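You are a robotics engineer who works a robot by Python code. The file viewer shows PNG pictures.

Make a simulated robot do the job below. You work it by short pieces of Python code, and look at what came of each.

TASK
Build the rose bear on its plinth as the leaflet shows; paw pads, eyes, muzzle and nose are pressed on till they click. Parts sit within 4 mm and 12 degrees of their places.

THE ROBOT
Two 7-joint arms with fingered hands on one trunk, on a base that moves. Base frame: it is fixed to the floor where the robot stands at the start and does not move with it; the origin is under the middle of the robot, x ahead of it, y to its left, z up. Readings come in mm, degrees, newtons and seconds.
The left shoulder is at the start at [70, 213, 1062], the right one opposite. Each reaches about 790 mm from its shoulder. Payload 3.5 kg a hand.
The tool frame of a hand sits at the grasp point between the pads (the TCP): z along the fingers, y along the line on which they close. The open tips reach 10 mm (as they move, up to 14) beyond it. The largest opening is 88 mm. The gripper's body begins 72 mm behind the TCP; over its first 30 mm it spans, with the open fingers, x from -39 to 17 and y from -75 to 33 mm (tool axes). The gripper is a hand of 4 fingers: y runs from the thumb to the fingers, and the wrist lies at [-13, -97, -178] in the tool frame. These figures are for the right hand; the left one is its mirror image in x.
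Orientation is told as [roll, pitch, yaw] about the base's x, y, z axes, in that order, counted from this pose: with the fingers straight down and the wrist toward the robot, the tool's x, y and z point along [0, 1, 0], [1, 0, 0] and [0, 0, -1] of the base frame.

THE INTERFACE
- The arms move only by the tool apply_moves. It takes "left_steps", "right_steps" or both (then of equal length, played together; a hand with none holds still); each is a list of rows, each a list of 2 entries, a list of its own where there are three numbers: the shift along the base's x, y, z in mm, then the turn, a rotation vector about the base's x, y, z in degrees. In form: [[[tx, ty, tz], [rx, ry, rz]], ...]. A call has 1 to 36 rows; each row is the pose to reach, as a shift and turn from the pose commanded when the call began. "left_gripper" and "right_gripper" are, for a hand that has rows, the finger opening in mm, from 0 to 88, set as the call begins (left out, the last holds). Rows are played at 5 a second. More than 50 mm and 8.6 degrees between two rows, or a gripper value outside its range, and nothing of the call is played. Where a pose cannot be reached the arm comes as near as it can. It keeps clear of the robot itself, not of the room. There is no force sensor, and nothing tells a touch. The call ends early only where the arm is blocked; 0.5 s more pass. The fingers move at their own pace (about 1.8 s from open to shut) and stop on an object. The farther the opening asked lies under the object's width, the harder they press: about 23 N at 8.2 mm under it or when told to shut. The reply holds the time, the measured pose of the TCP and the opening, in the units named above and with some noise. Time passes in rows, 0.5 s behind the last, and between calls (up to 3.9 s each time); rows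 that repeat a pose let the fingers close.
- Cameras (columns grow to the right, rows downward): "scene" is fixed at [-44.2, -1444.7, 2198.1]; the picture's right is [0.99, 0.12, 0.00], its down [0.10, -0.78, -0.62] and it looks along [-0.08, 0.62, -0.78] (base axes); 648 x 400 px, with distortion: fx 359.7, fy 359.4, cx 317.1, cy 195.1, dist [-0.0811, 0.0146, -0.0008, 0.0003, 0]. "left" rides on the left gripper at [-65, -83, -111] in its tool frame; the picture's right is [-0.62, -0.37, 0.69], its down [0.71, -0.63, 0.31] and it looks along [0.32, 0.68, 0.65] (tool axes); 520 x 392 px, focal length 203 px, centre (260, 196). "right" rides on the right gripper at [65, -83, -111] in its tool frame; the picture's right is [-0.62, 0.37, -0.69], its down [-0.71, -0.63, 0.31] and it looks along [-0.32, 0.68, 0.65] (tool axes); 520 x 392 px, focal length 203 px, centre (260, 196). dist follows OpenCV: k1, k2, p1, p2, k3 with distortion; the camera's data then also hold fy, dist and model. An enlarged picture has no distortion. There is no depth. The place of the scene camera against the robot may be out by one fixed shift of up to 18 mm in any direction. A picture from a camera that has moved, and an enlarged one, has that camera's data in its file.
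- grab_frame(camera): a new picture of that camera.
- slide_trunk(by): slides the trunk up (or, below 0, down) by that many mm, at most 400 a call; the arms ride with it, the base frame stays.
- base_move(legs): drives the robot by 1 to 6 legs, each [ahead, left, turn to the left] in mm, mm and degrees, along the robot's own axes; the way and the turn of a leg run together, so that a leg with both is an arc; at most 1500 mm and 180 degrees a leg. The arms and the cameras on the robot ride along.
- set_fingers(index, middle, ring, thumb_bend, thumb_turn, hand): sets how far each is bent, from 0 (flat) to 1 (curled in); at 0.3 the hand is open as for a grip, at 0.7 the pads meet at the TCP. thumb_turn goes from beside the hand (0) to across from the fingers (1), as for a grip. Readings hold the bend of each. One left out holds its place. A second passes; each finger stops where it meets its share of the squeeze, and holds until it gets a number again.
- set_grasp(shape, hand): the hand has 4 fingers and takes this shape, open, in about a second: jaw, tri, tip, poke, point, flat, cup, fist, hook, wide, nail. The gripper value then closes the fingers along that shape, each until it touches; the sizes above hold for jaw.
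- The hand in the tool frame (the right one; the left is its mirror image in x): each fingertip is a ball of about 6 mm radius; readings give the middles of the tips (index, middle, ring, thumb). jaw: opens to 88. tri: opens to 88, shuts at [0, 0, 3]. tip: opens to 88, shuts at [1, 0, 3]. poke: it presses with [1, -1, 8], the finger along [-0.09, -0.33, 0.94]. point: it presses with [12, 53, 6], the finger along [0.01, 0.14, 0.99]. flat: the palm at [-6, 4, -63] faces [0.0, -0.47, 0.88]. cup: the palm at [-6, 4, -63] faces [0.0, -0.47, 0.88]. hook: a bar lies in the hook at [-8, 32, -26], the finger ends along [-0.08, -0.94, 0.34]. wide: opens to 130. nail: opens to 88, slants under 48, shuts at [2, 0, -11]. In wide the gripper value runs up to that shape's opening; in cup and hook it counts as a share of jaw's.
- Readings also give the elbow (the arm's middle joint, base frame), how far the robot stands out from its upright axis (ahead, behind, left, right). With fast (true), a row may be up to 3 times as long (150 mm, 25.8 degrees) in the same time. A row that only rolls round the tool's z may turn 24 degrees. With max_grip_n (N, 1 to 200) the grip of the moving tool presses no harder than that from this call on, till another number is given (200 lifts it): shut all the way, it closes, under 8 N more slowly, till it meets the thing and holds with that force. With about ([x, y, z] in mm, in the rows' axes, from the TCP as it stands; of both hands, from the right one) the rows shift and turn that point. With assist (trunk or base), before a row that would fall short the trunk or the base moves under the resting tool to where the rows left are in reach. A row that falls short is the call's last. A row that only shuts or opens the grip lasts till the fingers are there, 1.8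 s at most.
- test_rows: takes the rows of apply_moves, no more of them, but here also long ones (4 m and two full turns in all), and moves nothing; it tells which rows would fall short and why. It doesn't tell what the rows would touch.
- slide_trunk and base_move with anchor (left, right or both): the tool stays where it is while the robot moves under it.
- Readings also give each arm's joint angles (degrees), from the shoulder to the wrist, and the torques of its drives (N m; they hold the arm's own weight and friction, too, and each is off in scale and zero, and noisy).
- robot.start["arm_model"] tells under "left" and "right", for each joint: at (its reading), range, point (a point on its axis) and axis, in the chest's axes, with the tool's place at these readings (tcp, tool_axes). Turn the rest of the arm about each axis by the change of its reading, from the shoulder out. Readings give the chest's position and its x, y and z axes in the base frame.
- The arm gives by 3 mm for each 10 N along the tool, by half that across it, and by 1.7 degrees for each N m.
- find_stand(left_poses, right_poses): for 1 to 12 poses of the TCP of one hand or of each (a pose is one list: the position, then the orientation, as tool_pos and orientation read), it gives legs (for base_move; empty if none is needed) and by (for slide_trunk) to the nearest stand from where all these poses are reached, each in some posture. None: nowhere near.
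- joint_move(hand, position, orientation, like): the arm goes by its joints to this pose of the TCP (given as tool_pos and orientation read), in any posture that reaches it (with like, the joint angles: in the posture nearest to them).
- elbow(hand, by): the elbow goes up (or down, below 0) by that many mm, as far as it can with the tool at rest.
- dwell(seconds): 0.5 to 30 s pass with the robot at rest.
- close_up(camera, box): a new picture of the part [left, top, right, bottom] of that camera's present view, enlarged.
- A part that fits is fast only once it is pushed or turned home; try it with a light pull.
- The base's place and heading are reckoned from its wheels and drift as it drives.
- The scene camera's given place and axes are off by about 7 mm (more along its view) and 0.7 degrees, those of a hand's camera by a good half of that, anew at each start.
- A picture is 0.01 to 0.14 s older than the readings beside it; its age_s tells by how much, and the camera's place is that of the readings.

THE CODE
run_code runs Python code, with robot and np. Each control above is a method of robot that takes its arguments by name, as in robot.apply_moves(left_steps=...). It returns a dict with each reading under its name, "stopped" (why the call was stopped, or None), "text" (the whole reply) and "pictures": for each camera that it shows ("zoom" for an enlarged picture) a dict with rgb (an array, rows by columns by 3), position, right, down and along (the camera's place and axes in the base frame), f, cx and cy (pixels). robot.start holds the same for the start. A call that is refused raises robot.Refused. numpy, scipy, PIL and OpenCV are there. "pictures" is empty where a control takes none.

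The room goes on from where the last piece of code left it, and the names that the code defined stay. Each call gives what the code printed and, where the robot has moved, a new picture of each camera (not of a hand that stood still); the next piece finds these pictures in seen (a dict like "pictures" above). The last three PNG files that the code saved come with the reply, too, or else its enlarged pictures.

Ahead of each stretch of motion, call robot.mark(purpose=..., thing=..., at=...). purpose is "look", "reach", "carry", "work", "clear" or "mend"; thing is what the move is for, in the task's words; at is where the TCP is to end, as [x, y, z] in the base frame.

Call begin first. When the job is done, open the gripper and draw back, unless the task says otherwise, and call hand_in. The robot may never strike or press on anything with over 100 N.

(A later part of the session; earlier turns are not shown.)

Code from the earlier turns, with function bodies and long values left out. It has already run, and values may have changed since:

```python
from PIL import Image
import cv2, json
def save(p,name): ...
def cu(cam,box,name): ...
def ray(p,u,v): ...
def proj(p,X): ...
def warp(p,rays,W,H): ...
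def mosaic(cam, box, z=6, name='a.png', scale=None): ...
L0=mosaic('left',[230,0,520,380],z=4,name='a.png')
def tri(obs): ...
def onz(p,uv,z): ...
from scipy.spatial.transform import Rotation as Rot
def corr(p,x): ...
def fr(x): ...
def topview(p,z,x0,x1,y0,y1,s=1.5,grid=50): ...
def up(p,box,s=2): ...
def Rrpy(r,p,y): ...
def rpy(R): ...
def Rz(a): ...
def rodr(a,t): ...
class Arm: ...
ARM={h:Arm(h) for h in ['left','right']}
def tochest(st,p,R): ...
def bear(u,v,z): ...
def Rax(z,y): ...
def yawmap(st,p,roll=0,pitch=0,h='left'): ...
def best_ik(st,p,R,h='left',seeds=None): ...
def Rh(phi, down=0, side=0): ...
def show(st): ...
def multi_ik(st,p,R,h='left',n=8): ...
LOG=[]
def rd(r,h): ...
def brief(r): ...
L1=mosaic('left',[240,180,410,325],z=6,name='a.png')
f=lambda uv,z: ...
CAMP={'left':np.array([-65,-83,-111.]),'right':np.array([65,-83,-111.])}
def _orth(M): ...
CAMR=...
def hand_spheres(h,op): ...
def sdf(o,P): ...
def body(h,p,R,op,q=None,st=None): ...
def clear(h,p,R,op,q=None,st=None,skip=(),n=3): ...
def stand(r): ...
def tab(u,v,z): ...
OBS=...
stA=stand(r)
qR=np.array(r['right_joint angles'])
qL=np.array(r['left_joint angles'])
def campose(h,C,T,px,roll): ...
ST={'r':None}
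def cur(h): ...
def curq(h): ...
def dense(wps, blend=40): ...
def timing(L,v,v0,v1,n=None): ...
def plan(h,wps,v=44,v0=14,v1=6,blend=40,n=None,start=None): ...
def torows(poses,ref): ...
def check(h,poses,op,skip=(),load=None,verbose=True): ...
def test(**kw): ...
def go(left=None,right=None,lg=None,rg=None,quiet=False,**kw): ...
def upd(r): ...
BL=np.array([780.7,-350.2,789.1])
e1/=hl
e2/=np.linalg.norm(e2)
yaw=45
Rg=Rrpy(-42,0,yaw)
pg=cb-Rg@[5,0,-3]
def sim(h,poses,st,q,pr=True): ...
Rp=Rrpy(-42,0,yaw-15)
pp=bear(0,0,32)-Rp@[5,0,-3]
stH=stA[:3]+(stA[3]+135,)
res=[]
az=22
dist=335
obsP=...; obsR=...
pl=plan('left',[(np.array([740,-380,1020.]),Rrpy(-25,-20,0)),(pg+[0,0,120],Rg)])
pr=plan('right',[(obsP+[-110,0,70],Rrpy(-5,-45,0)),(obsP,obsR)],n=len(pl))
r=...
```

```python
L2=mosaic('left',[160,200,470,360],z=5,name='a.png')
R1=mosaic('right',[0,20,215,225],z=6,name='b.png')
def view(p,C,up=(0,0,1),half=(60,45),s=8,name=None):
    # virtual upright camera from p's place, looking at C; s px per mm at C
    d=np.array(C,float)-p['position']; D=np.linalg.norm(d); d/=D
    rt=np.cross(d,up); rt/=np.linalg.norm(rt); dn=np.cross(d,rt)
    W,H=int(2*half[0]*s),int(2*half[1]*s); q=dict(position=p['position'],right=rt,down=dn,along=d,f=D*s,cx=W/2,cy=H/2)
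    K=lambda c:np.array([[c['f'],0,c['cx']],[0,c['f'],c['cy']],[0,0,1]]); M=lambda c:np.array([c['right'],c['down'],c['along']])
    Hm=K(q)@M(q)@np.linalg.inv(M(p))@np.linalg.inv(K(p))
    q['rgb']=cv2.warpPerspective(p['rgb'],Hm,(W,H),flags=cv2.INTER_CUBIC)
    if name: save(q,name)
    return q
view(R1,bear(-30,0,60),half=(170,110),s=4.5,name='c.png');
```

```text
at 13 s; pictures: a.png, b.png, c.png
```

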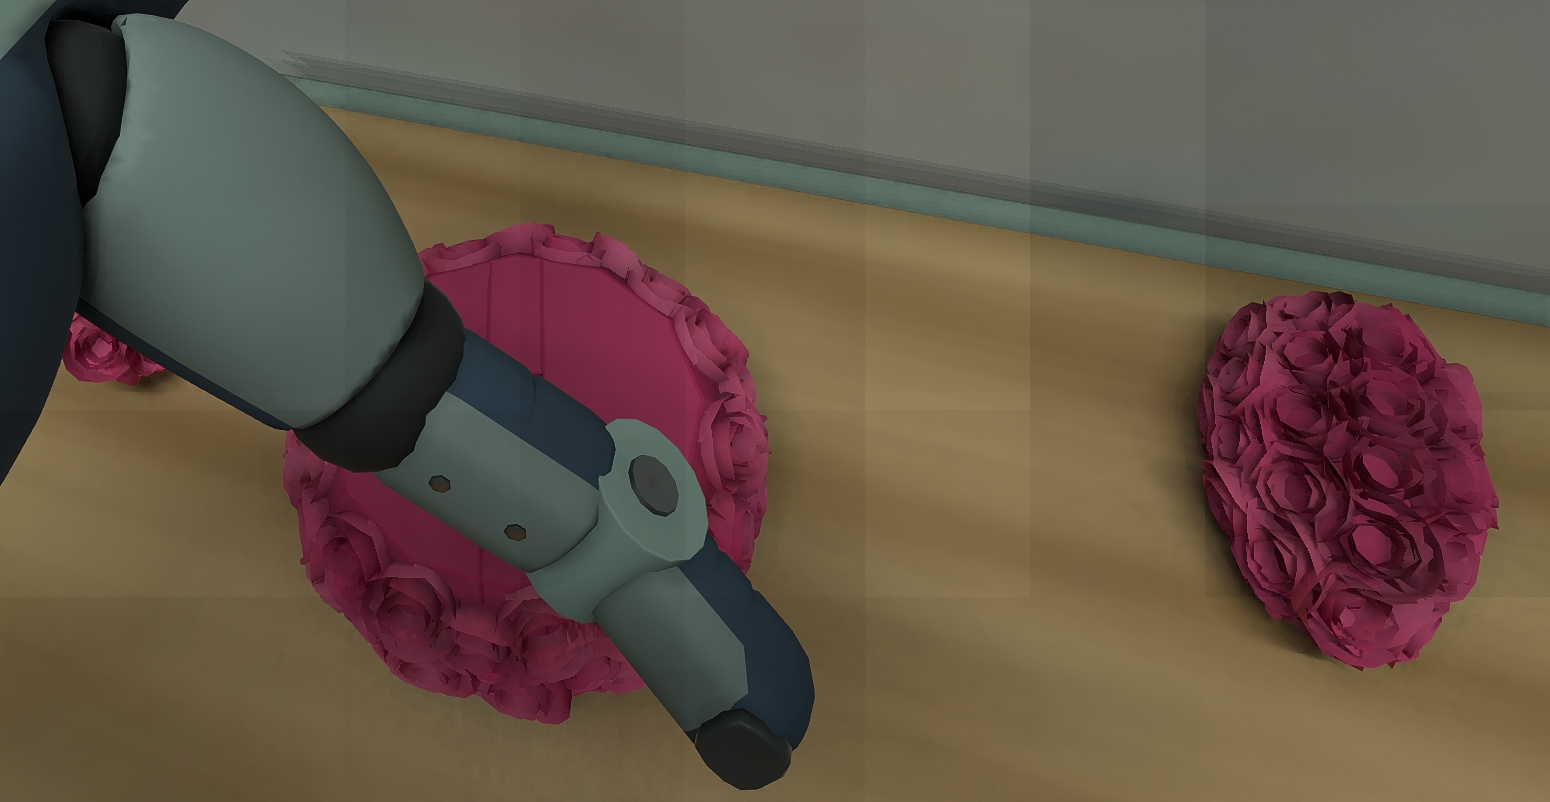

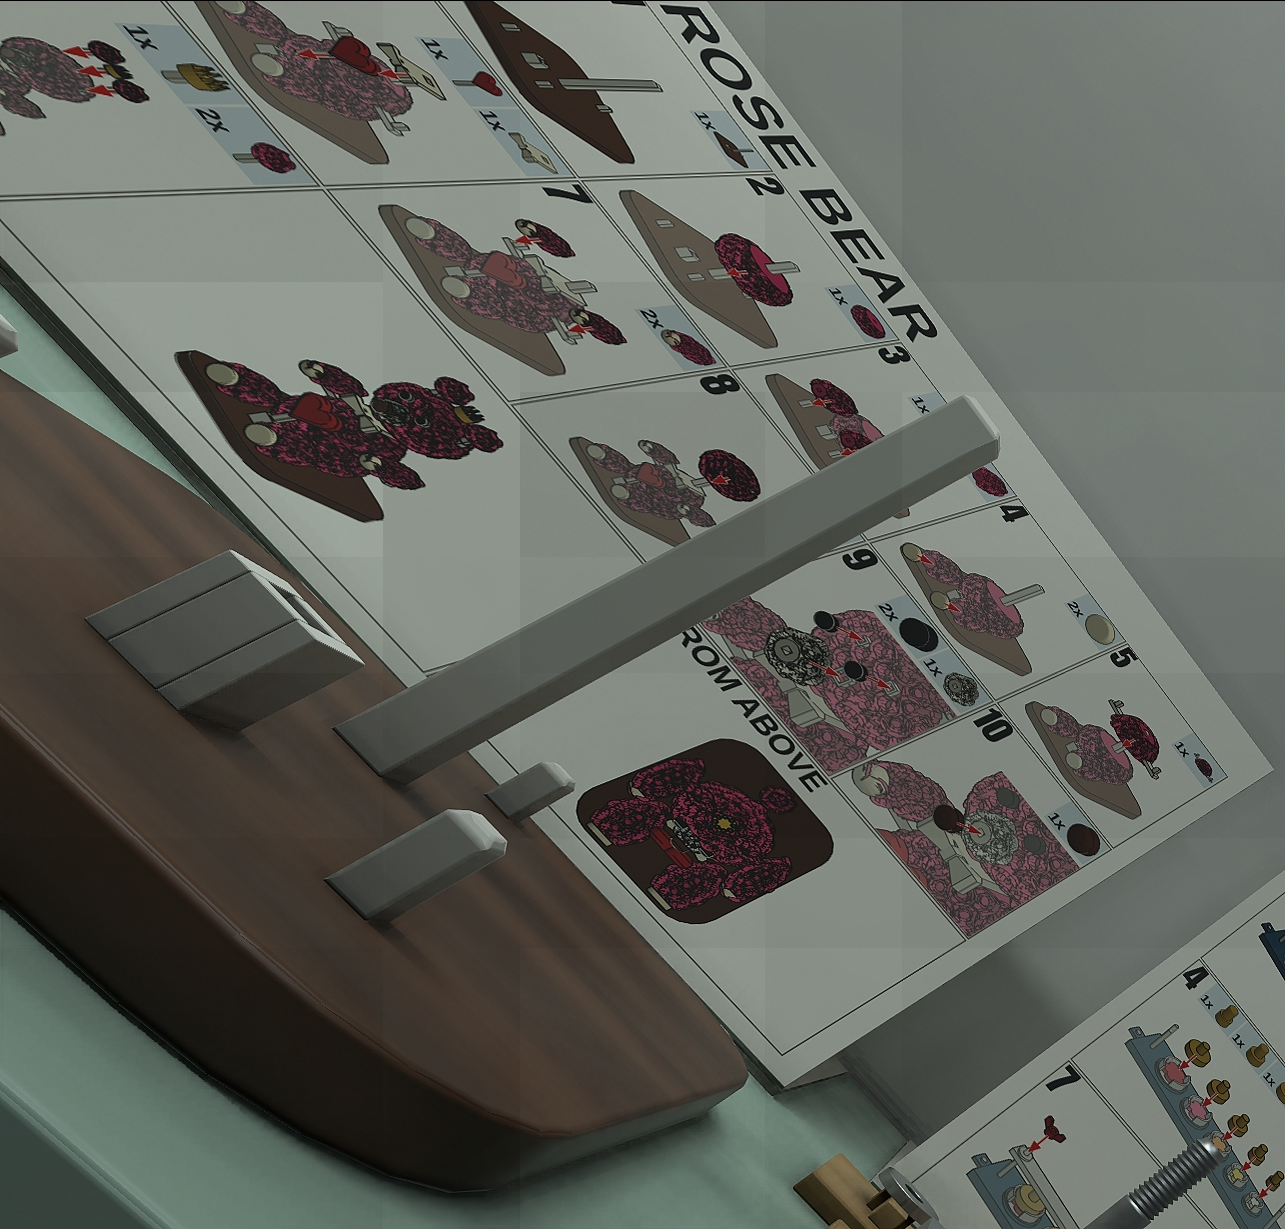

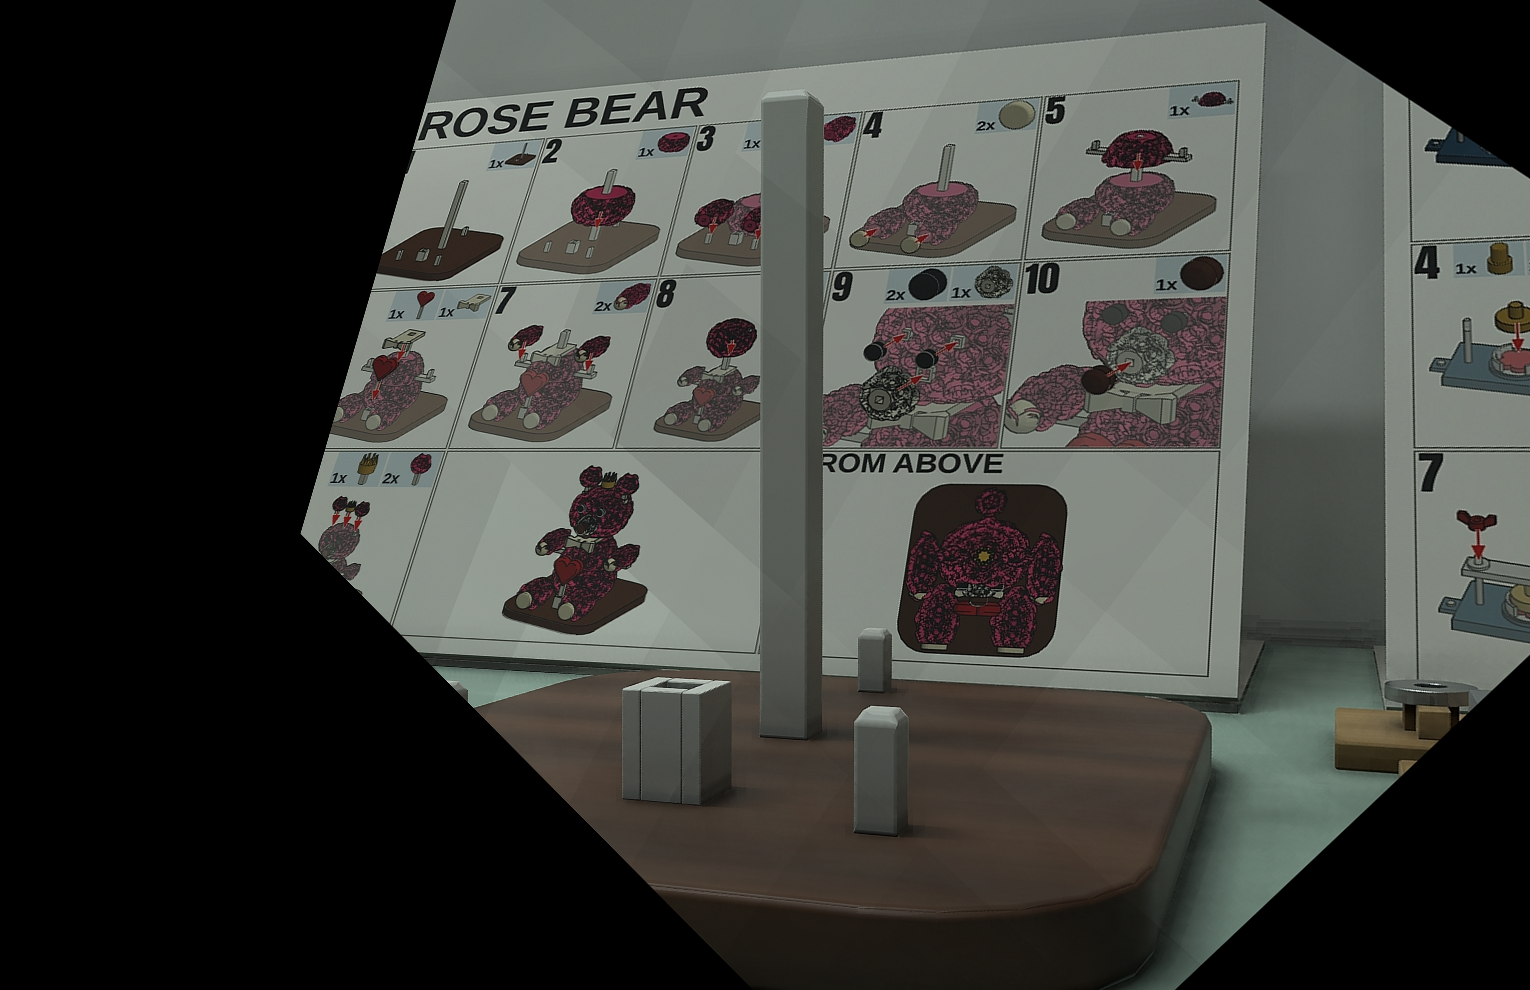

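```python
def tv(p,z,c,half=70,s=6,grid=10,lab=2):
    x0,x1,y0,y1=c[0]-half,c[0]+half,c[1]-half,c[1]+half
    H=int((x1-x0)*s);W=int((y1-y0)*s)
    X=x1-np.arange(H)/s;Y=y1-np.arange(W)/s
    P=np.stack(np.broadcast_arrays(X[:,None],Y[None,:],np.full((H,W),float(z))),-1)
    uv=proj(p,P).astype(np.float32)
    im=cv2.remap(p['rgb'],uv[...,0],uv[...,1],cv2.INTER_CUBIC)
    im=(255*(im/255.)**0.75).astype(np.uint8)
    if grid:
        for x in range(int(np.ceil(x0/grid)*grid),int(x1),grid):
            r_=min(H-1,int(round((x1-x)*s))); im[r_]=im[r_]*0.75+np.array([0,60,60])
            if x%(grid*lab)==0: cv2.putText(im,str(x),(2,r_-2),0,0.45,(255,255,0),1)
        for y in range(int(np.ceil(y0/grid)*grid),int(y1),grid):
            c_=min(W-1,int(round((y1-y)*s))); im[:,c_]=im[:,c_]*0.75+np.array([0,60,60])
            if y%(grid*lab)==0: cv2.putText(im,str(y),(c_+2,12),0,0.45,(255,255,0),1)
    return im
def show(*ims,name='a.png'):
    ims=[i['rgb'] if isinstance(i,dict) else i for i in ims]; H=max(i.shape[0] for i in ims)
    Image.fromarray(np.hstack([np.pad(i,((0,H-i.shape[0]),(0,4),(0,0))) for i in ims])).save(name)
show(tv(L2,855,(813,7),70,5),tv(L0,855,(813,7),70,5))
```

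```text
at 13 s; pictures: a.png
```

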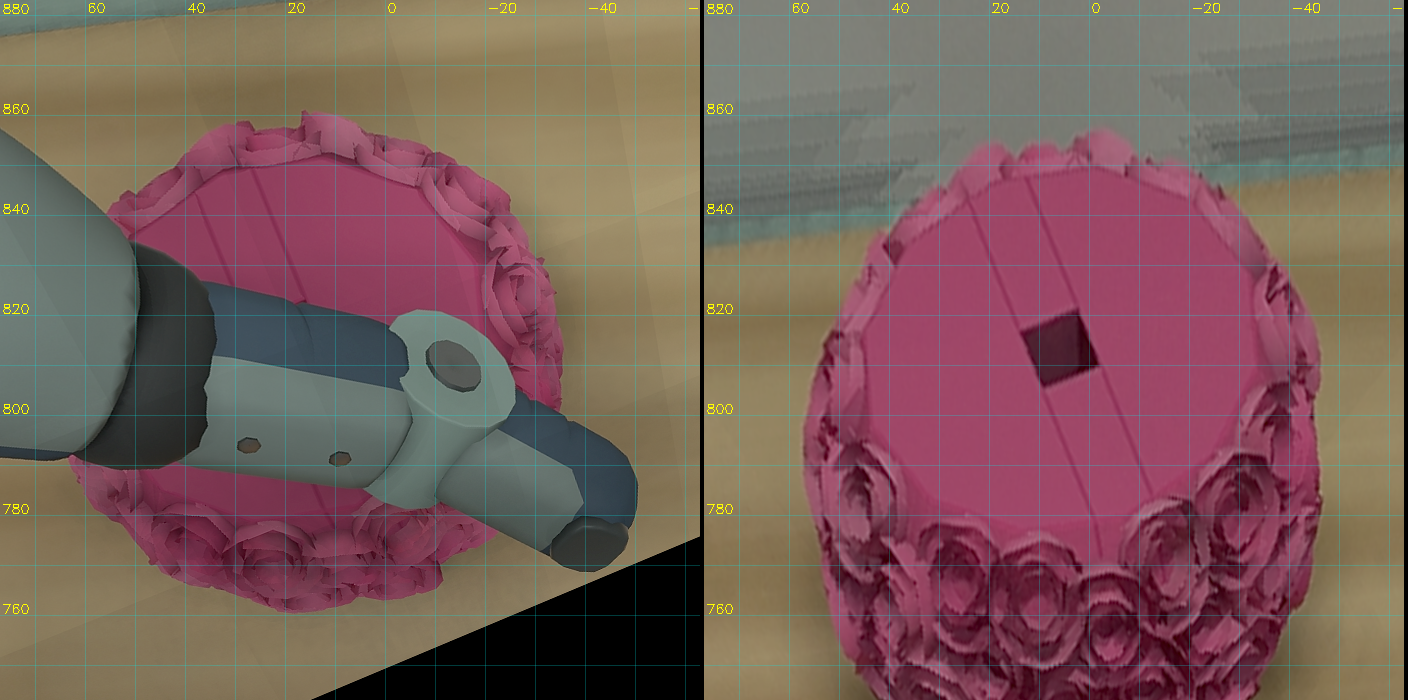

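```python
OBS['belly']=('ell',(815,19,824),(53,53,42),0)
for k in ['chest','bar','legL','legR','arm1','arm2','tail','pad1','pad2','eye1','eye2','muzzle','nose','ear1','ear2','heart','crown','head','collar','board']:
    o=list(OBS[k]); c=np.array(o[1],float); c[:2]+=[2,11]; o[1]=c; OBS[k]=tuple(o)
def camat(h,p,R):
    Rc=R@CAMR[h]; return dict(position=p+R@CAMP[h],right=Rc[:,0],down=Rc[:,1],along=Rc[:,2],f=203.,cx=260.,cy=196.)
cb=np.array([815,19,826.]); pg=cb-Rg@[5,0,-3]
for dz in [120,60,45,30,0]: print(dz,proj(camat('left',pg+[0,0,dz],Rg),[815,19,855]))
pl=plan('left',[(pg+[0,0,45],Rg)],v=30); check('left',pl,130)
r=go(left=pl)
L3=mosaic('left',[180,170,350,330],z=6,name=None)
show(tv(L3,855,(815,19),65,7),tv(L2,855,(815,19),65,7))
```

```text
120 [269.46 285.65]
60 [264.69 257.79]
45 [263.1  248.54]
30 [261.3  238.01]
0 [256.81 211.79]
left 5 rows; margin 33 err 0.2 q [118, 67, -57, 79, -47, 32, 39] | clear [('belly', 26.9, 4, 12), ('legL', 47.9, 4, 13), ('chest', 57.0, 4, 18), ('board', 64.1, 4, 12), ('wall', 64.9, 3, 0)]
t 14.7 left [818.7  15.6 873.4] [-42.4, 0.2, 45.1] err [-0.35  0.65  1.28] [-0.42 -0.14  0.1 ] open 129.6 q [145, 73, -68, 81, -41, 24, 27] chest 1198.2
["left joints allow a turn about the tool's z of: [50.0, -110.0]"]
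at 15 s; pictures: scene, left, a.png
```

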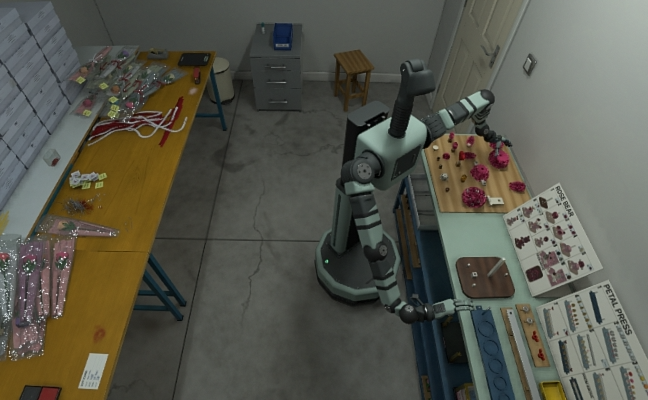

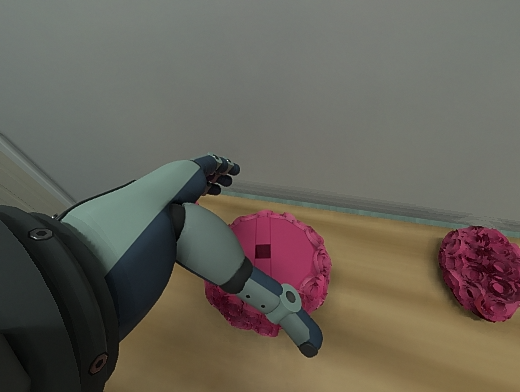

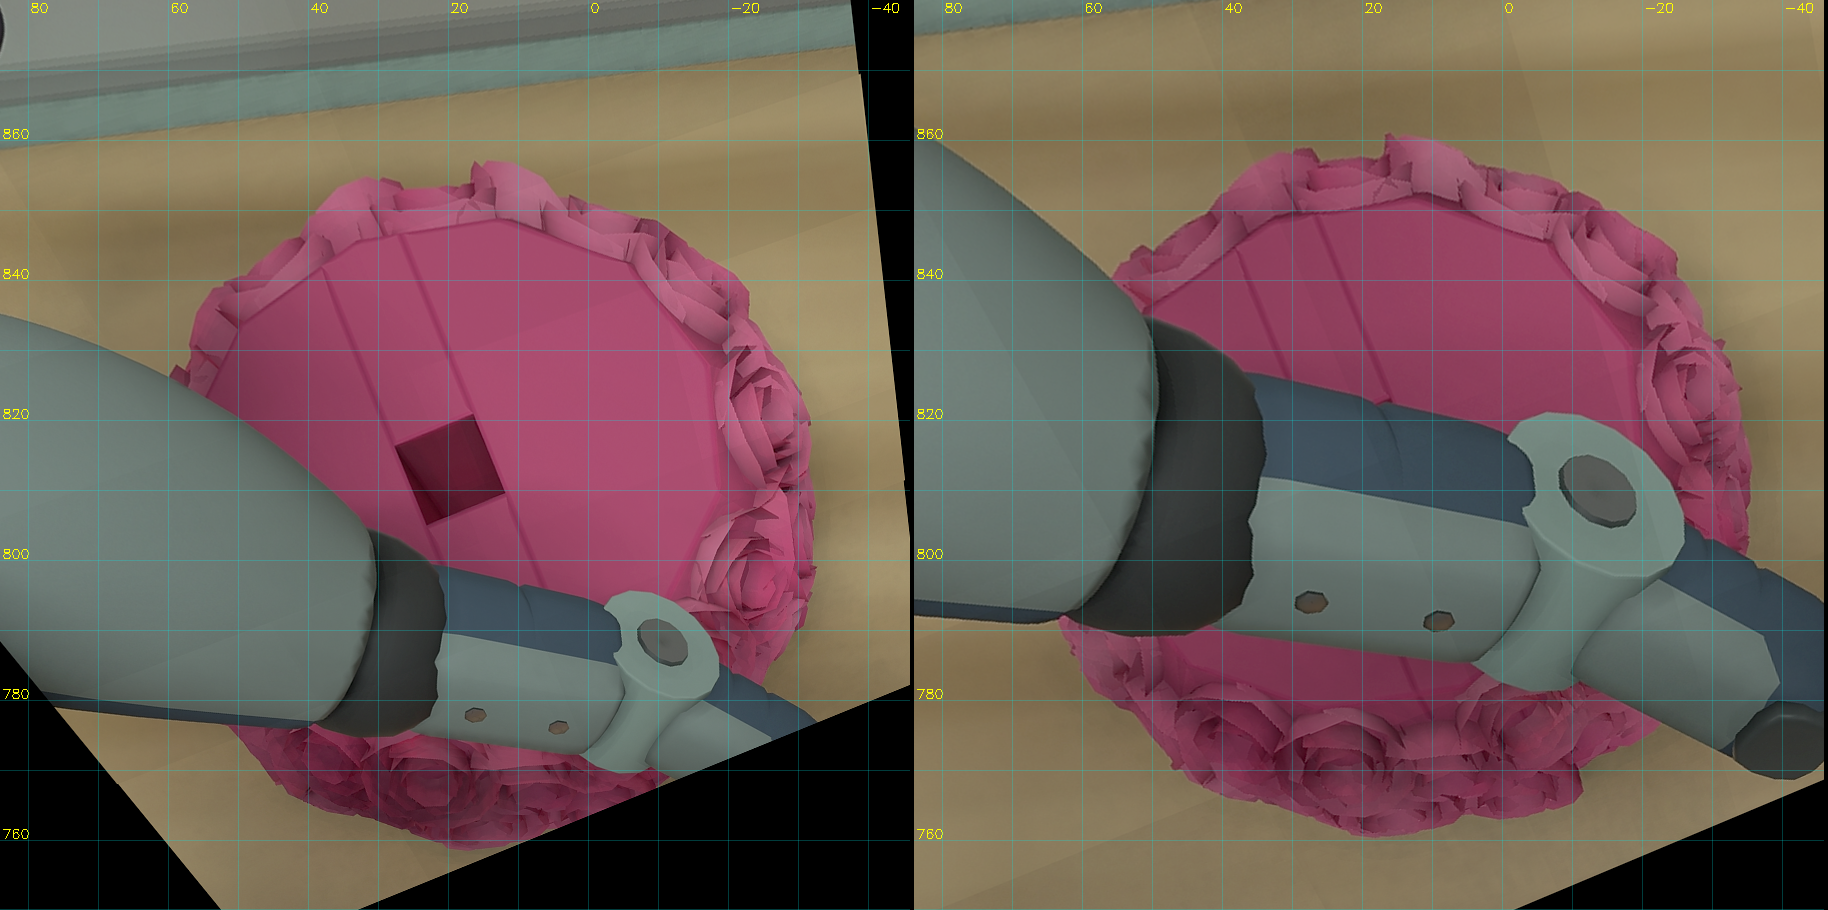

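```python
L3w=mosaic('left',[195,190,520,345],z=5,name=None)
sift=cv2.SIFT_create(contrastThreshold=0.015)
def gray(im):
    g=cv2.cvtColor(im,cv2.COLOR_RGB2GRAY); return cv2.createCLAHE(3.0,(4,4)).apply(g)
def match(pa,pb,C,half=(60,60),s=6,ratio=0.8,tol=1.5,rad=70,up=(1,0,0)):
    a=view(pa,C,up=up,half=half,s=s); b=view(pb,C,up=up,half=half,s=s)
    ka,da=sift.detectAndCompute(gray(a['rgb']),None); kb,db=sift.detectAndCompute(gray(b['rgb']),None)
    out=[]
    for m,n in cv2.BFMatcher().knnMatch(da,db,k=2):
        if m.distance<ratio*n.distance:
            ua,ub=ka[m.queryIdx].pt,kb[m.trainIdx].pt
            X,e=tri([(a,ua),(b,ub)])
            if e.max()<tol and np.linalg.norm(X-C)<rad:
                ra,rb=ray(a,*ua),ray(b,*ub); n_=np.cross(ra,rb); sg=(a['position']-b['position'])@n_/np.linalg.norm(n_)
                out.append((X,ra,rb,sg))
    return out
for nm,Cc in [('belly',(816,20,840)),('legR',(880,-157,825))]:
    M=match(L2,L3w,np.array(Cc,float)); X=np.array([m[0] for m in M]); print(nm,len(M),'gap',np.median([m[3] for m in M]),np.std([m[3] for m in M]))
    print(np.percentile(X,[2,25,50,75,98],axis=0))
def tvpt(c,half,s,uv,z): return np.array([c[0]+half-uv[1]/s,c[1]+half-uv[0]/s,z])
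for a,b in [((472,415),(1392-914,401)),((400,235),(1319-914,217)),((323,269),(1236-914,251)),((511,219),(1427-914,198))]:
    print(tri([(L3,proj(L3,tvpt((815,19),65,7,a,855))),(L2,proj(L2,tvpt((815,19),65,7,b,855)))]))
show(view(L3w,(880,-157,820),half=(55,55),s=7),view(L2,(880,-157,820),half=(55,55),s=7))
```

```text
belly 37 gap 0.7461101723909112 0.4596377002565421
[[771.84 -25.53 830.01]
 [830.25 -18.62 839.79]
 [844.77  -4.57 841.19]
 [854.34  21.65 842.93]
 [862.91  43.81 873.57]]
legR 75 gap -0.2990117442497908 0.316228944081961
[[ 854.88 -164.82  782.54]
 [ 873.83 -153.34  809.25]
 [ 889.49 -141.74  817.48]
 [ 902.56 -136.25  823.71]
 [ 917.44 -123.49  828.63]]
(array([826.42,  18.71, 844.86]), array([0.7, 0.7]))
(array([853.73,  29.57, 845.18]), array([0.7, 0.7]))
(array([848.99,  41.89, 844.51]), array([0.4, 0.4]))
(array([858.23,  13.71, 842.21]), array([0.3, 0.3]))
at 15 s; pictures: a.png
```

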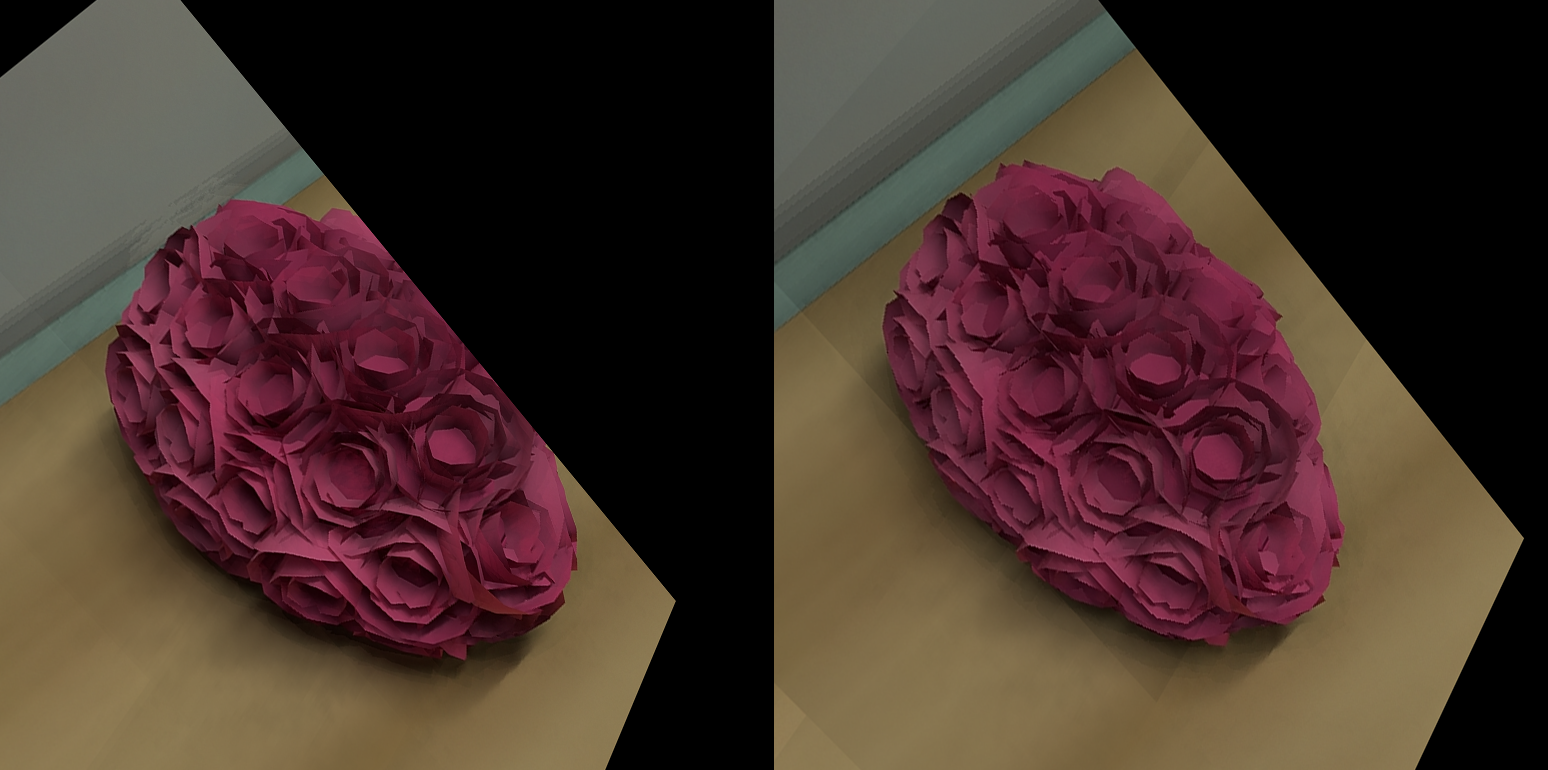

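```python
def toolof(p,h='left'):
    Rc=_orth(np.c_[p['right'],p['down'],p['along']]); R=Rc@CAMR[h].T; return p['position']-R@CAMP[h],R
for nm,p in [('L2',L2),('L3',L3),('L3w',L3w),('seen',seen['left']),('move',r['pictures'].get('left',seen['left']))]:
    t,R=toolof(p); print(nm,t,rpy(R))
print(r['left_tool_pos'],r['left_orientation'])
a=robot.close_up(camera='left',box=[220,210,307,275]); print(a['text'],a['pictures']['zoom']['f'],a['pictures']['zoom']['cx'],a['pictures']['zoom']['cy'],a['pictures']['zoom']['rgb'].shape)
for b in [[0,0,87,65],[433,327,520,392],[100,100,187,165],[100,100,204,178]]:
    z=robot.close_up(camera='left',box=b)['pictures']['zoom']; print(b,z['f'],z['cx'],z['cy'],z['rgb'].shape,z['position'],z['along'])
show(view(L3,(820,20,845),half=(20,20),s=15),view(L3w,(820,20,845),half=(20,20),s=15))
```

```text
L2 [815.67   5.72 949.47] [-41.88  -0.07  45.15]
L3 [818.71  16.26 873.07] [-42.3   0.2  45. ]
L3w [818.71  16.26 873.07] [-42.3   0.2  45. ]
seen [818.71  16.26 873.07] [-42.3   0.2  45. ]
move [818.71  16.26 873.07] [-42.3   0.2  45. ]
[818.7, 15.6, 873.4] [-42.4, 0.2, 45.1]
5.98 times; it has an f, cx and cy of its own 1213.3 239.1 -81.9 (392, 520, 3)
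[0, 0, 87, 65] 1213.3 1554.0 1171.5 (392, 520, 3) [741.5 -23.3 999.2] [ 0.62  0.34 -0.7 ]
[433, 327, 520, 392] 1213.3 -1034.0 -779.5 (392, 520, 3) [741.5 -23.3 999.2] [ 0.62  0.34 -0.7 ]
[100, 100, 187, 165] 1213.3 956.3 575.5 (392, 520, 3) [741.5 -23.3 999.2] [ 0.62  0.34 -0.7 ]
[100, 100, 204, 178] 1014.9 800.0 481.0 (392, 520, 3) [741.5 -23.3 999.2] [ 0.62  0.34 -0.7 ]
at 15 s; pictures: a.png
```

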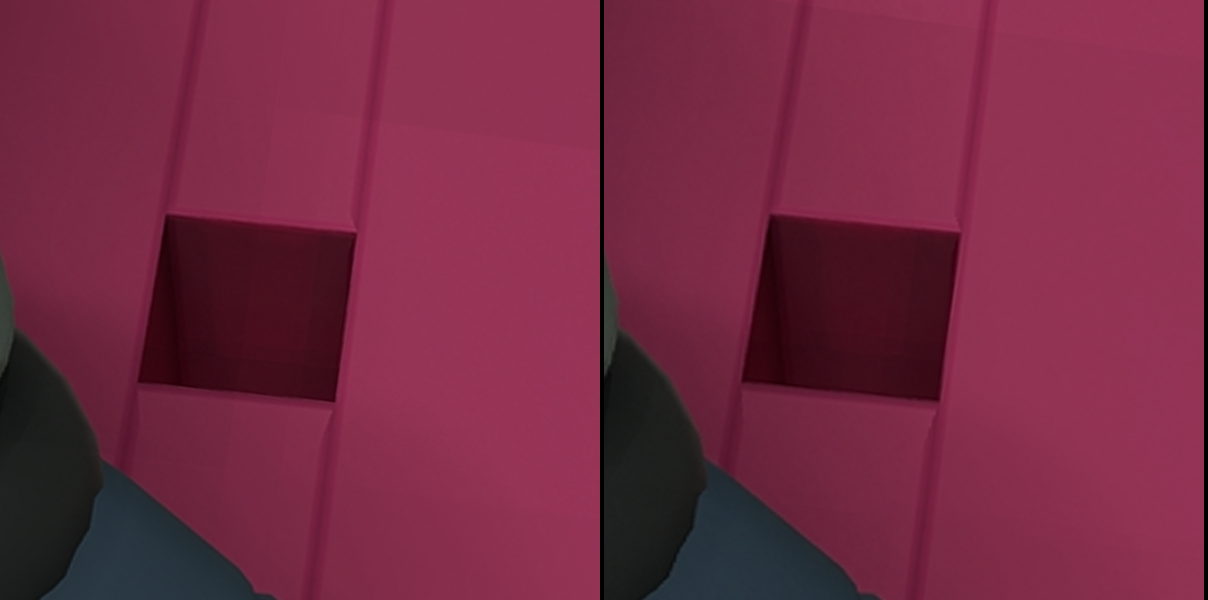

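```python
for i in range(2):
    rr=upd(robot.dwell(seconds=0.5))
    for h in ['left','right']:
        z=robot.grab_frame(camera=h)['pictures'][h]; t,R=toolof(z,h)
        print(rr['time_s'],h,rr[h+'_tool_pos'],rr[h+'_orientation'],'cam',t,rpy(R),rr['chest position'],rr['chest axes'][2])
print('R1',toolof(R1,'right')[0],rpy(toolof(R1,'right')[1]))
L3b=mosaic('left',[220,210,307,275],z=6,name=None)
a=view(L3,(820,20,845),half=(20,20),s=15); q=dict(L3b); q.update({k:L3[k] for k in ['position','right','down','along']}); b=view(q,(820,20,845),half=(20,20),s=15)
print(cv2.phaseCorrelate(np.float32(gray(a['rgb']))[150:450,100:400],np.float32(gray(b['rgb']))[150:450,100:400]))
for l in LOG[-5:]: print(l['time_s'],l['left_tool_pos'],l['right_tool_pos'],l['right_orientation'],l['chest position'],l['chest axes'][2])
```

```text
15.2 left [818.5, 15.6, 873.5] [-42.3, 0.2, 45.1] cam [818.56  16.19 873.15] [-42.28   0.21  45.02] [125.3, -333.5, 1198.2] [0.0027, -0.0006, 1.0]
15.2 right [468.5, -891.0, 891.4] [-11.2, -59.9, 18.6] cam [ 469.1  -890.37  892.78] [-11.43 -59.84  18.8 ] [125.3, -333.5, 1198.2] [0.0027, -0.0006, 1.0]
15.7 left [818.6, 15.5, 873.6] [-42.4, 0.2, 45.1] cam [818.68  16.19 873.26] [-42.29   0.2   45.01] [125.3, -333.5, 1198.2] [0.0026, -0.0006, 1.0]
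15.7 right [468.6, -890.9, 891.4] [-11.2, -59.9, 18.6] cam [ 469.2  -890.36  892.79] [-11.44 -59.85  18.81] [125.3, -333.5, 1198.2] [0.0026, -0.0006, 1.0]
R1 [ 469.18 -889.39  893.34] [-11.27 -59.84  18.74]
((0.09459680602648746, 0.2329683793815036), 0.622492327202691)
7.7 [549.1, -683.0, 1166.4] [82.1, -896.6, 1180.7] [0.1, 0.0, -44.6] [123.0, -336.7, 1196.2] [0.0011, -0.0024, 1.0]
13.2 [815.8, 4.3, 946.5] [469.1, -889.6, 891.1] [-11.2, -59.9, 18.6] [125.1, -333.7, 1198.2] [0.0025, -0.0009, 1.0]
14.7 [818.7, 15.6, 873.4] [468.5, -890.9, 891.4] [-11.2, -59.9, 18.6] [125.3, -333.4, 1198.2] [0.0027, -0.0006, 1.0]
15.2 [818.5, 15.6, 873.5] [468.5, -891.0, 891.4] [-11.2, -59.9, 18.6] [125.3, -333.5, 1198.2] [0.0027, -0.0006, 1.0]
15.7 [818.6, 15.5, 873.6] [468.6, -890.9, 891.4] [-11.2, -59.9, 18.6] [125.3, -333.5, 1198.2] [0.0026, -0.0006, 1.0]
at 16 s; pictures: scene, 168_zoom.png, 169_zoom.png
```

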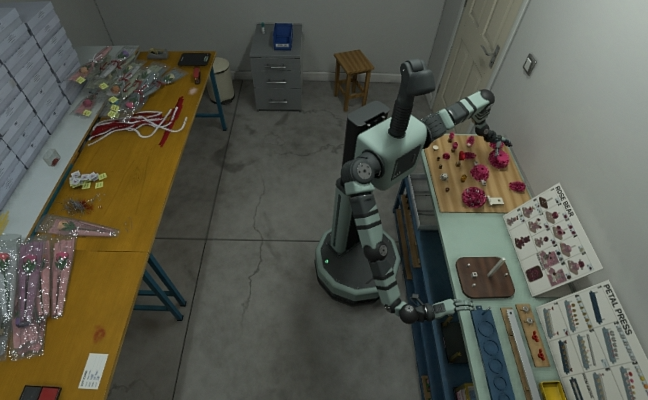

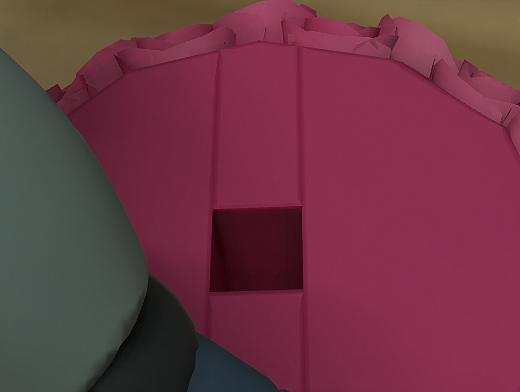

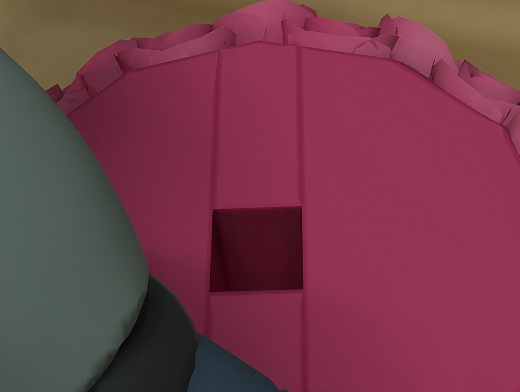

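```python
R1b=mosaic('right',[0,20,215,225],z=6,name=None)
def withpose(p,t,R,h):
    c=camat(h,t,R); q=dict(p); q.update({k:c[k] for k in ['position','right','down','along']}); return q
def shift(pa,pb,C,half=(20,20),s=6):
    a=view(pa,C,half=half,s=s); b=view(pb,C,half=half,s=s)
    w=cv2.createHanningWindow(a['rgb'].shape[:2][::-1],cv2.CV_32F)
    return np.array(cv2.phaseCorrelate(np.float32(gray(a['rgb'])),np.float32(gray(b['rgb'])),w)[0])/s
A1=withpose(R1,*rd(LOG[-4],'right'),'right'); A2=withpose(R1b,*rd(LOG[-1],'right'),'right'); N2=withpose(R1b,*toolof(R1,'right'),'right')
for Cc in [bear(-86,-45,12),bear(-72,0,12),BL+e1*60+e2*330,BL+e1*150+e2*250,BL+e1*200+e2*100]:
    print('camplace',shift(R1,R1b,Cc),'readings',shift(A1,A2,Cc),'nochange',shift(R1,N2,Cc))
```

```text
camplace [1.72 0.57] readings [ 1.47 -0.27] nochange [ 0.48 -0.13]
camplace [1.75 0.66] readings [ 1.45 -0.33] nochange [ 0.58 -0.17]
camplace [2.17 0.53] readings [ 1.62 -0.36] nochange [ 0.55 -0.08]
camplace [2.22 0.62] readings [ 1.61 -0.41] nochange [ 0.62 -0.03]
camplace [2.32 0.78] readings [ 1.5  -0.51] nochange [ 0.79 -0.06]
at 16 s; pictures: 180_zoom.png, 181_zoom.png, 182_zoom.png
```

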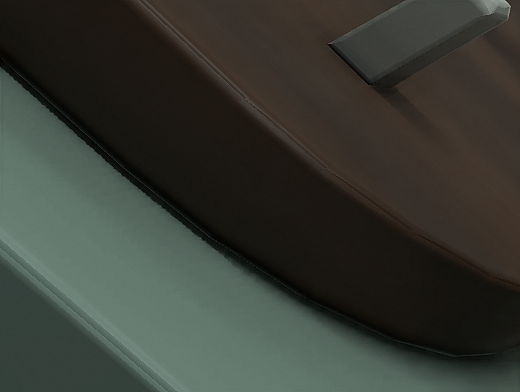

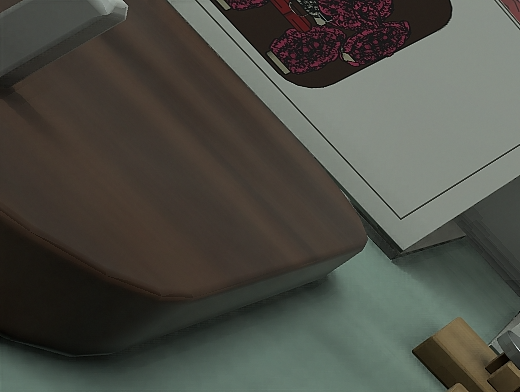

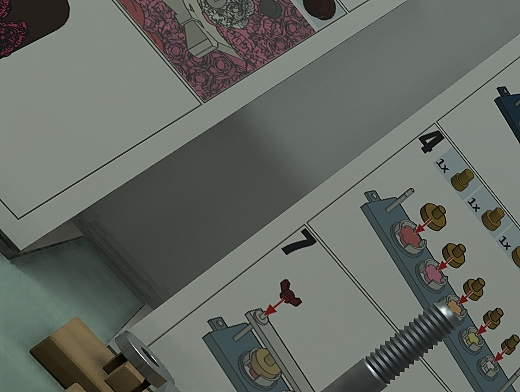

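```python
src3='''
CMD={}
def meanR(Rs,w=None): return Rot.from_matrix(np.array(Rs)).mean(w).as_matrix()
def cur(h): return CMD[h][0].copy(),CMD[h][1].copy()
def meas(h): return rd(ST['r'],h)
def go(left=None,right=None,lg=None,rg=None,quiet=False,**kw):
    H={h:list(ps) for h,ps in [('left',left),('right',right)] if ps}
    n=max(len(v) for v in H.values())
    for h in H: H[h]+= [H[h][-1]]*(n-len(H[h]))
    for i in range(0,n,36):
        a={h+'_steps':torows(H[h][i:i+36],CMD[h]) for h in H}
        if i==0:
            if lg is not None: a['left_gripper']=lg
            if rg is not None: a['right_gripper']=rg
        r=upd(robot.apply_moves(**a,**kw))
        for h in H: CMD[h]=(np.array(H[h][min(i+35,n-1)][0],float),H[h][min(i+35,n-1)][1])
        if r['stopped']: break
    if not quiet:
        for h in H:
            p,R=meas(h); print('t',r['time_s'],h,p,r[h+'_orientation'],'err',p-H[h][-1][0],np.degrees(Rot.from_matrix(R@H[h][-1][1].T).as_rotvec()),'open',r[h+'_opening'],'q',np.round(curq(h)).astype(int).tolist(),'chest',r['chest position'][2])
    if r['stopped']: print('STOPPED',r['stopped'],'(CMD must be reset)')
    extra=[l for l in r['text'].split('\\n') if (':' not in l or l.split(':')[0] not in robot.start) and 'joints allow a turn' not in l]
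    if extra: print(extra)
    return r
def grip(op,n=None,h='left',rows=1):
    kw={} if n is None else {'max_grip_n':n}
    r=go(**{h:[cur(h)]*rows,h[0]+'g':op},quiet=True,**kw); print('t',r['time_s'],'open',r[h+'_opening'],'tips',r[h+'_fingertips']); return r
def fuse(p,h,wc=0.7):
    t1,R1_=toolof(p,h); t2,R2_=meas(h); t3,R3_=CMD[h]
    t=(t1+t2+wc*t3)/(2+wc); R=meanR([R1_,R2_,R3_],[1,1,0.15*wc])
    q=withpose(p,t,R,h); q['tool']=(t,R); q['h']=h; q['cmd']=cur(h); q['time']=ST['r']['time_s']; q['raw']=(t1,R1_); return applycal(q)
CAL={'left':np.zeros(6),'right':np.zeros(6)}
def applycal(q,tool=None):
    h=q['h']; t,R=tool or q['tool']; q=dict(q); q['tool']=(t,R); c=CAL[h]
    Rc=R@Rot.from_rotvec(np.radians(c[3:])).as_matrix()@CAMR[h]
    q.update(position=t+R@(CAMP[h]+c[:3]),right=Rc[:,0],down=Rc[:,1],along=Rc[:,2]); return q
def shot(h,box,z=6,name=None): return fuse(mosaic(h,box,z=z,name=name),h)
def shotat(h,C,rad=50,z=6):
    c=camat(h,*meas(h)); P=np.array(C,float)+rad*np.vstack([np.eye(3),-np.eye(3),np.array([[a,b,d] for a in(-1,1) for b in(-1,1) for d in (-1,1)])/3**.5]); uv=proj(c,P)
    b=[max(0,uv[:,0].min()),max(0,uv[:,1].min()),min(520,uv[:,0].max()),min(392,uv[:,1].max())]
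    return shot(h,b,z)
'''
exec(src3)
CMD['left']=(np.array([818.8,15.75,873.5]),Rrpy(-42.1,0.05,45.0)); CMD['right']=(np.array([468.9,-890.3,892.1]),Rrpy(-11.25,-59.87,18.7))
def setp(p,h,t,R):
    q=dict(p); q['h']=h; return applycal(q,(np.array(t,float),R))
L2=setp(L2,'left',(815.6,5.1,947.9),Rrpy(-41.89,-0.08,45.17)); L3=setp(L3,'left',(818.7,15.8,873.4),Rrpy(-42.33,0.2,45.05)); L3w=setp(L3w,'left',*L3['tool'])
L1=setp(L1,'left',(548.5,-682.4,1031.5),toolof(L1)[1]); R1b=fuse(R1b,'right')
M=match(L2,L3w,np.array([816,20,840.])); X=np.array([m[0] for m in M]); print(np.median([m[3] for m in M]),np.percentile(X,[25,50,75],axis=0))
cb=np.array([816.5,21.3,825.]); pg=cb-Rg@[5,0,-3]
pl=plan('left',[(pg,Rg)],v=22); check('left',pl,130)
r=go(left=pl)
L4=shot('left',[200,160,330,290])
r=grip(0,12)
L5=shot('left',[200,160,330,290])
show(tv(L4,850,cb,55,6),tv(L5,850,cb,55,6))
```

```text
1.1510923097009587 [[826.61 -19.15 841.04]
 [838.13   7.86 845.48]
 [848.46  20.48 848.01]]
left 4 rows; margin 35 err 0.2 q [120, 79, -42, 72, -39, 25, 27] | clear [('belly', 5.6, 3, 20), ('board', 18.1, 3, 12), ('legL', 21.0, 3, 14), ('table', 24.1, 3, 12), ('chest', 51.5, 0, 18)]
t 17.1 left [820.8  16.3 825. ] [-41.8, 0.2, 45.1] err [ 0.25 -0.95 -1.12] [-0.    0.28  0.1 ] open 129.6 q [145, 83, -60, 73, -36, 21, 21] chest 1198.1
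t 18.6 open 114.3 tips [[-4.6, 55.1, -1.6], [9.2, 54.9, 1.1], [22.5, 53.0, -1.1], [0.3, -68.7, -12.2]]
at 19 s; pictures: scene, left, a.png
```

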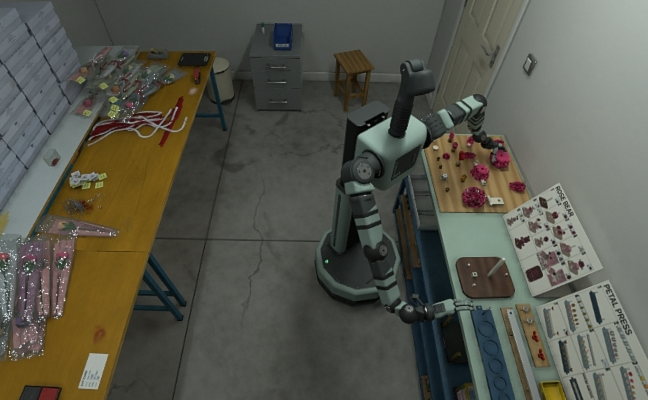

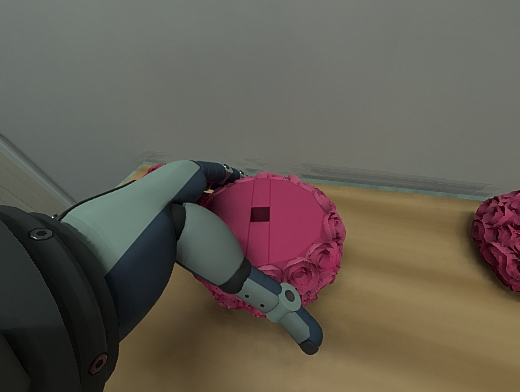

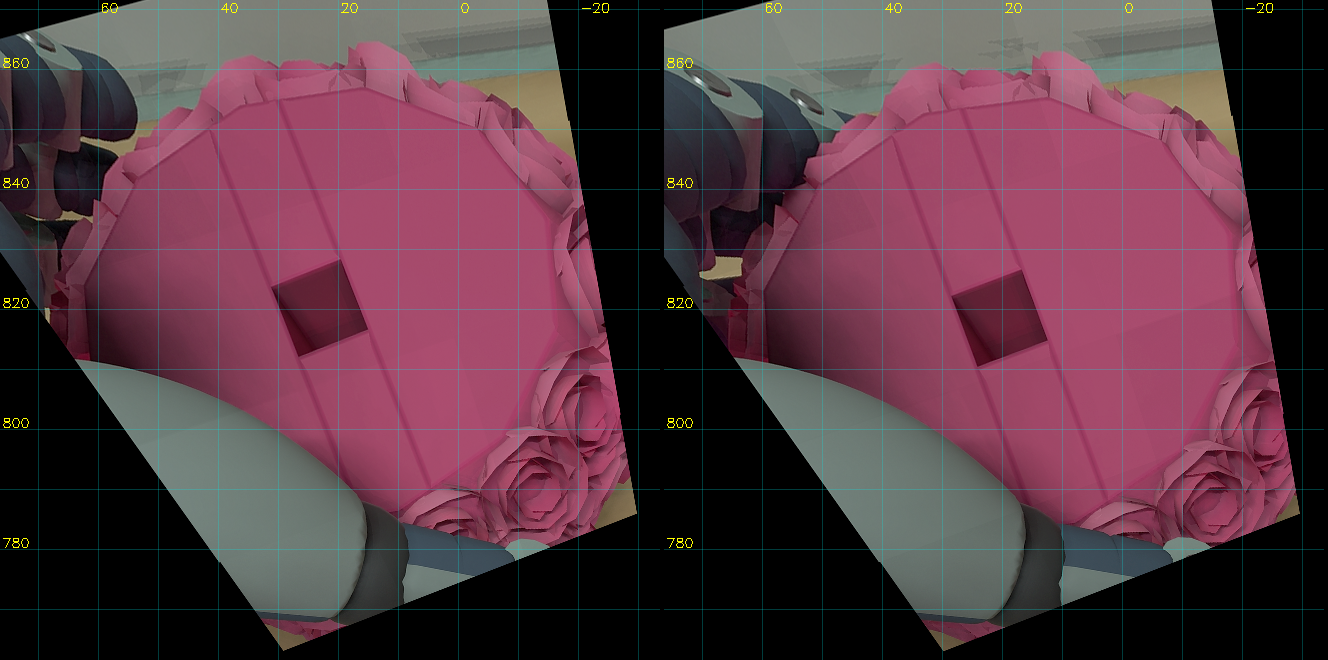

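```python
print(r['left_bend'],r['left_joint torques'],LOG[-2]['left_joint torques'],LOG[-2]['left_bend'])
S1=mosaic('scene',[455,110,540,175],z=6,name=None)
L5w=shot('left',[150,140,360,360],z=4)
show(cv2.resize(S1['rgb'],None,fx=1.6,fy=1.6,interpolation=cv2.INTER_CUBIC),L5w)
```

```text
[0.27, 0.27, 0.28, 0.0, 1.0] [1.29, -12.52, -0.12, -2.42, -0.65, 0.16, 0.09] [2.14, -12.72, 0.59, -3.37, -0.64, 0.51, -0.01] [0.13, 0.15, 0.12, 0.0, 1.0]
at 19 s; pictures: a.png
```

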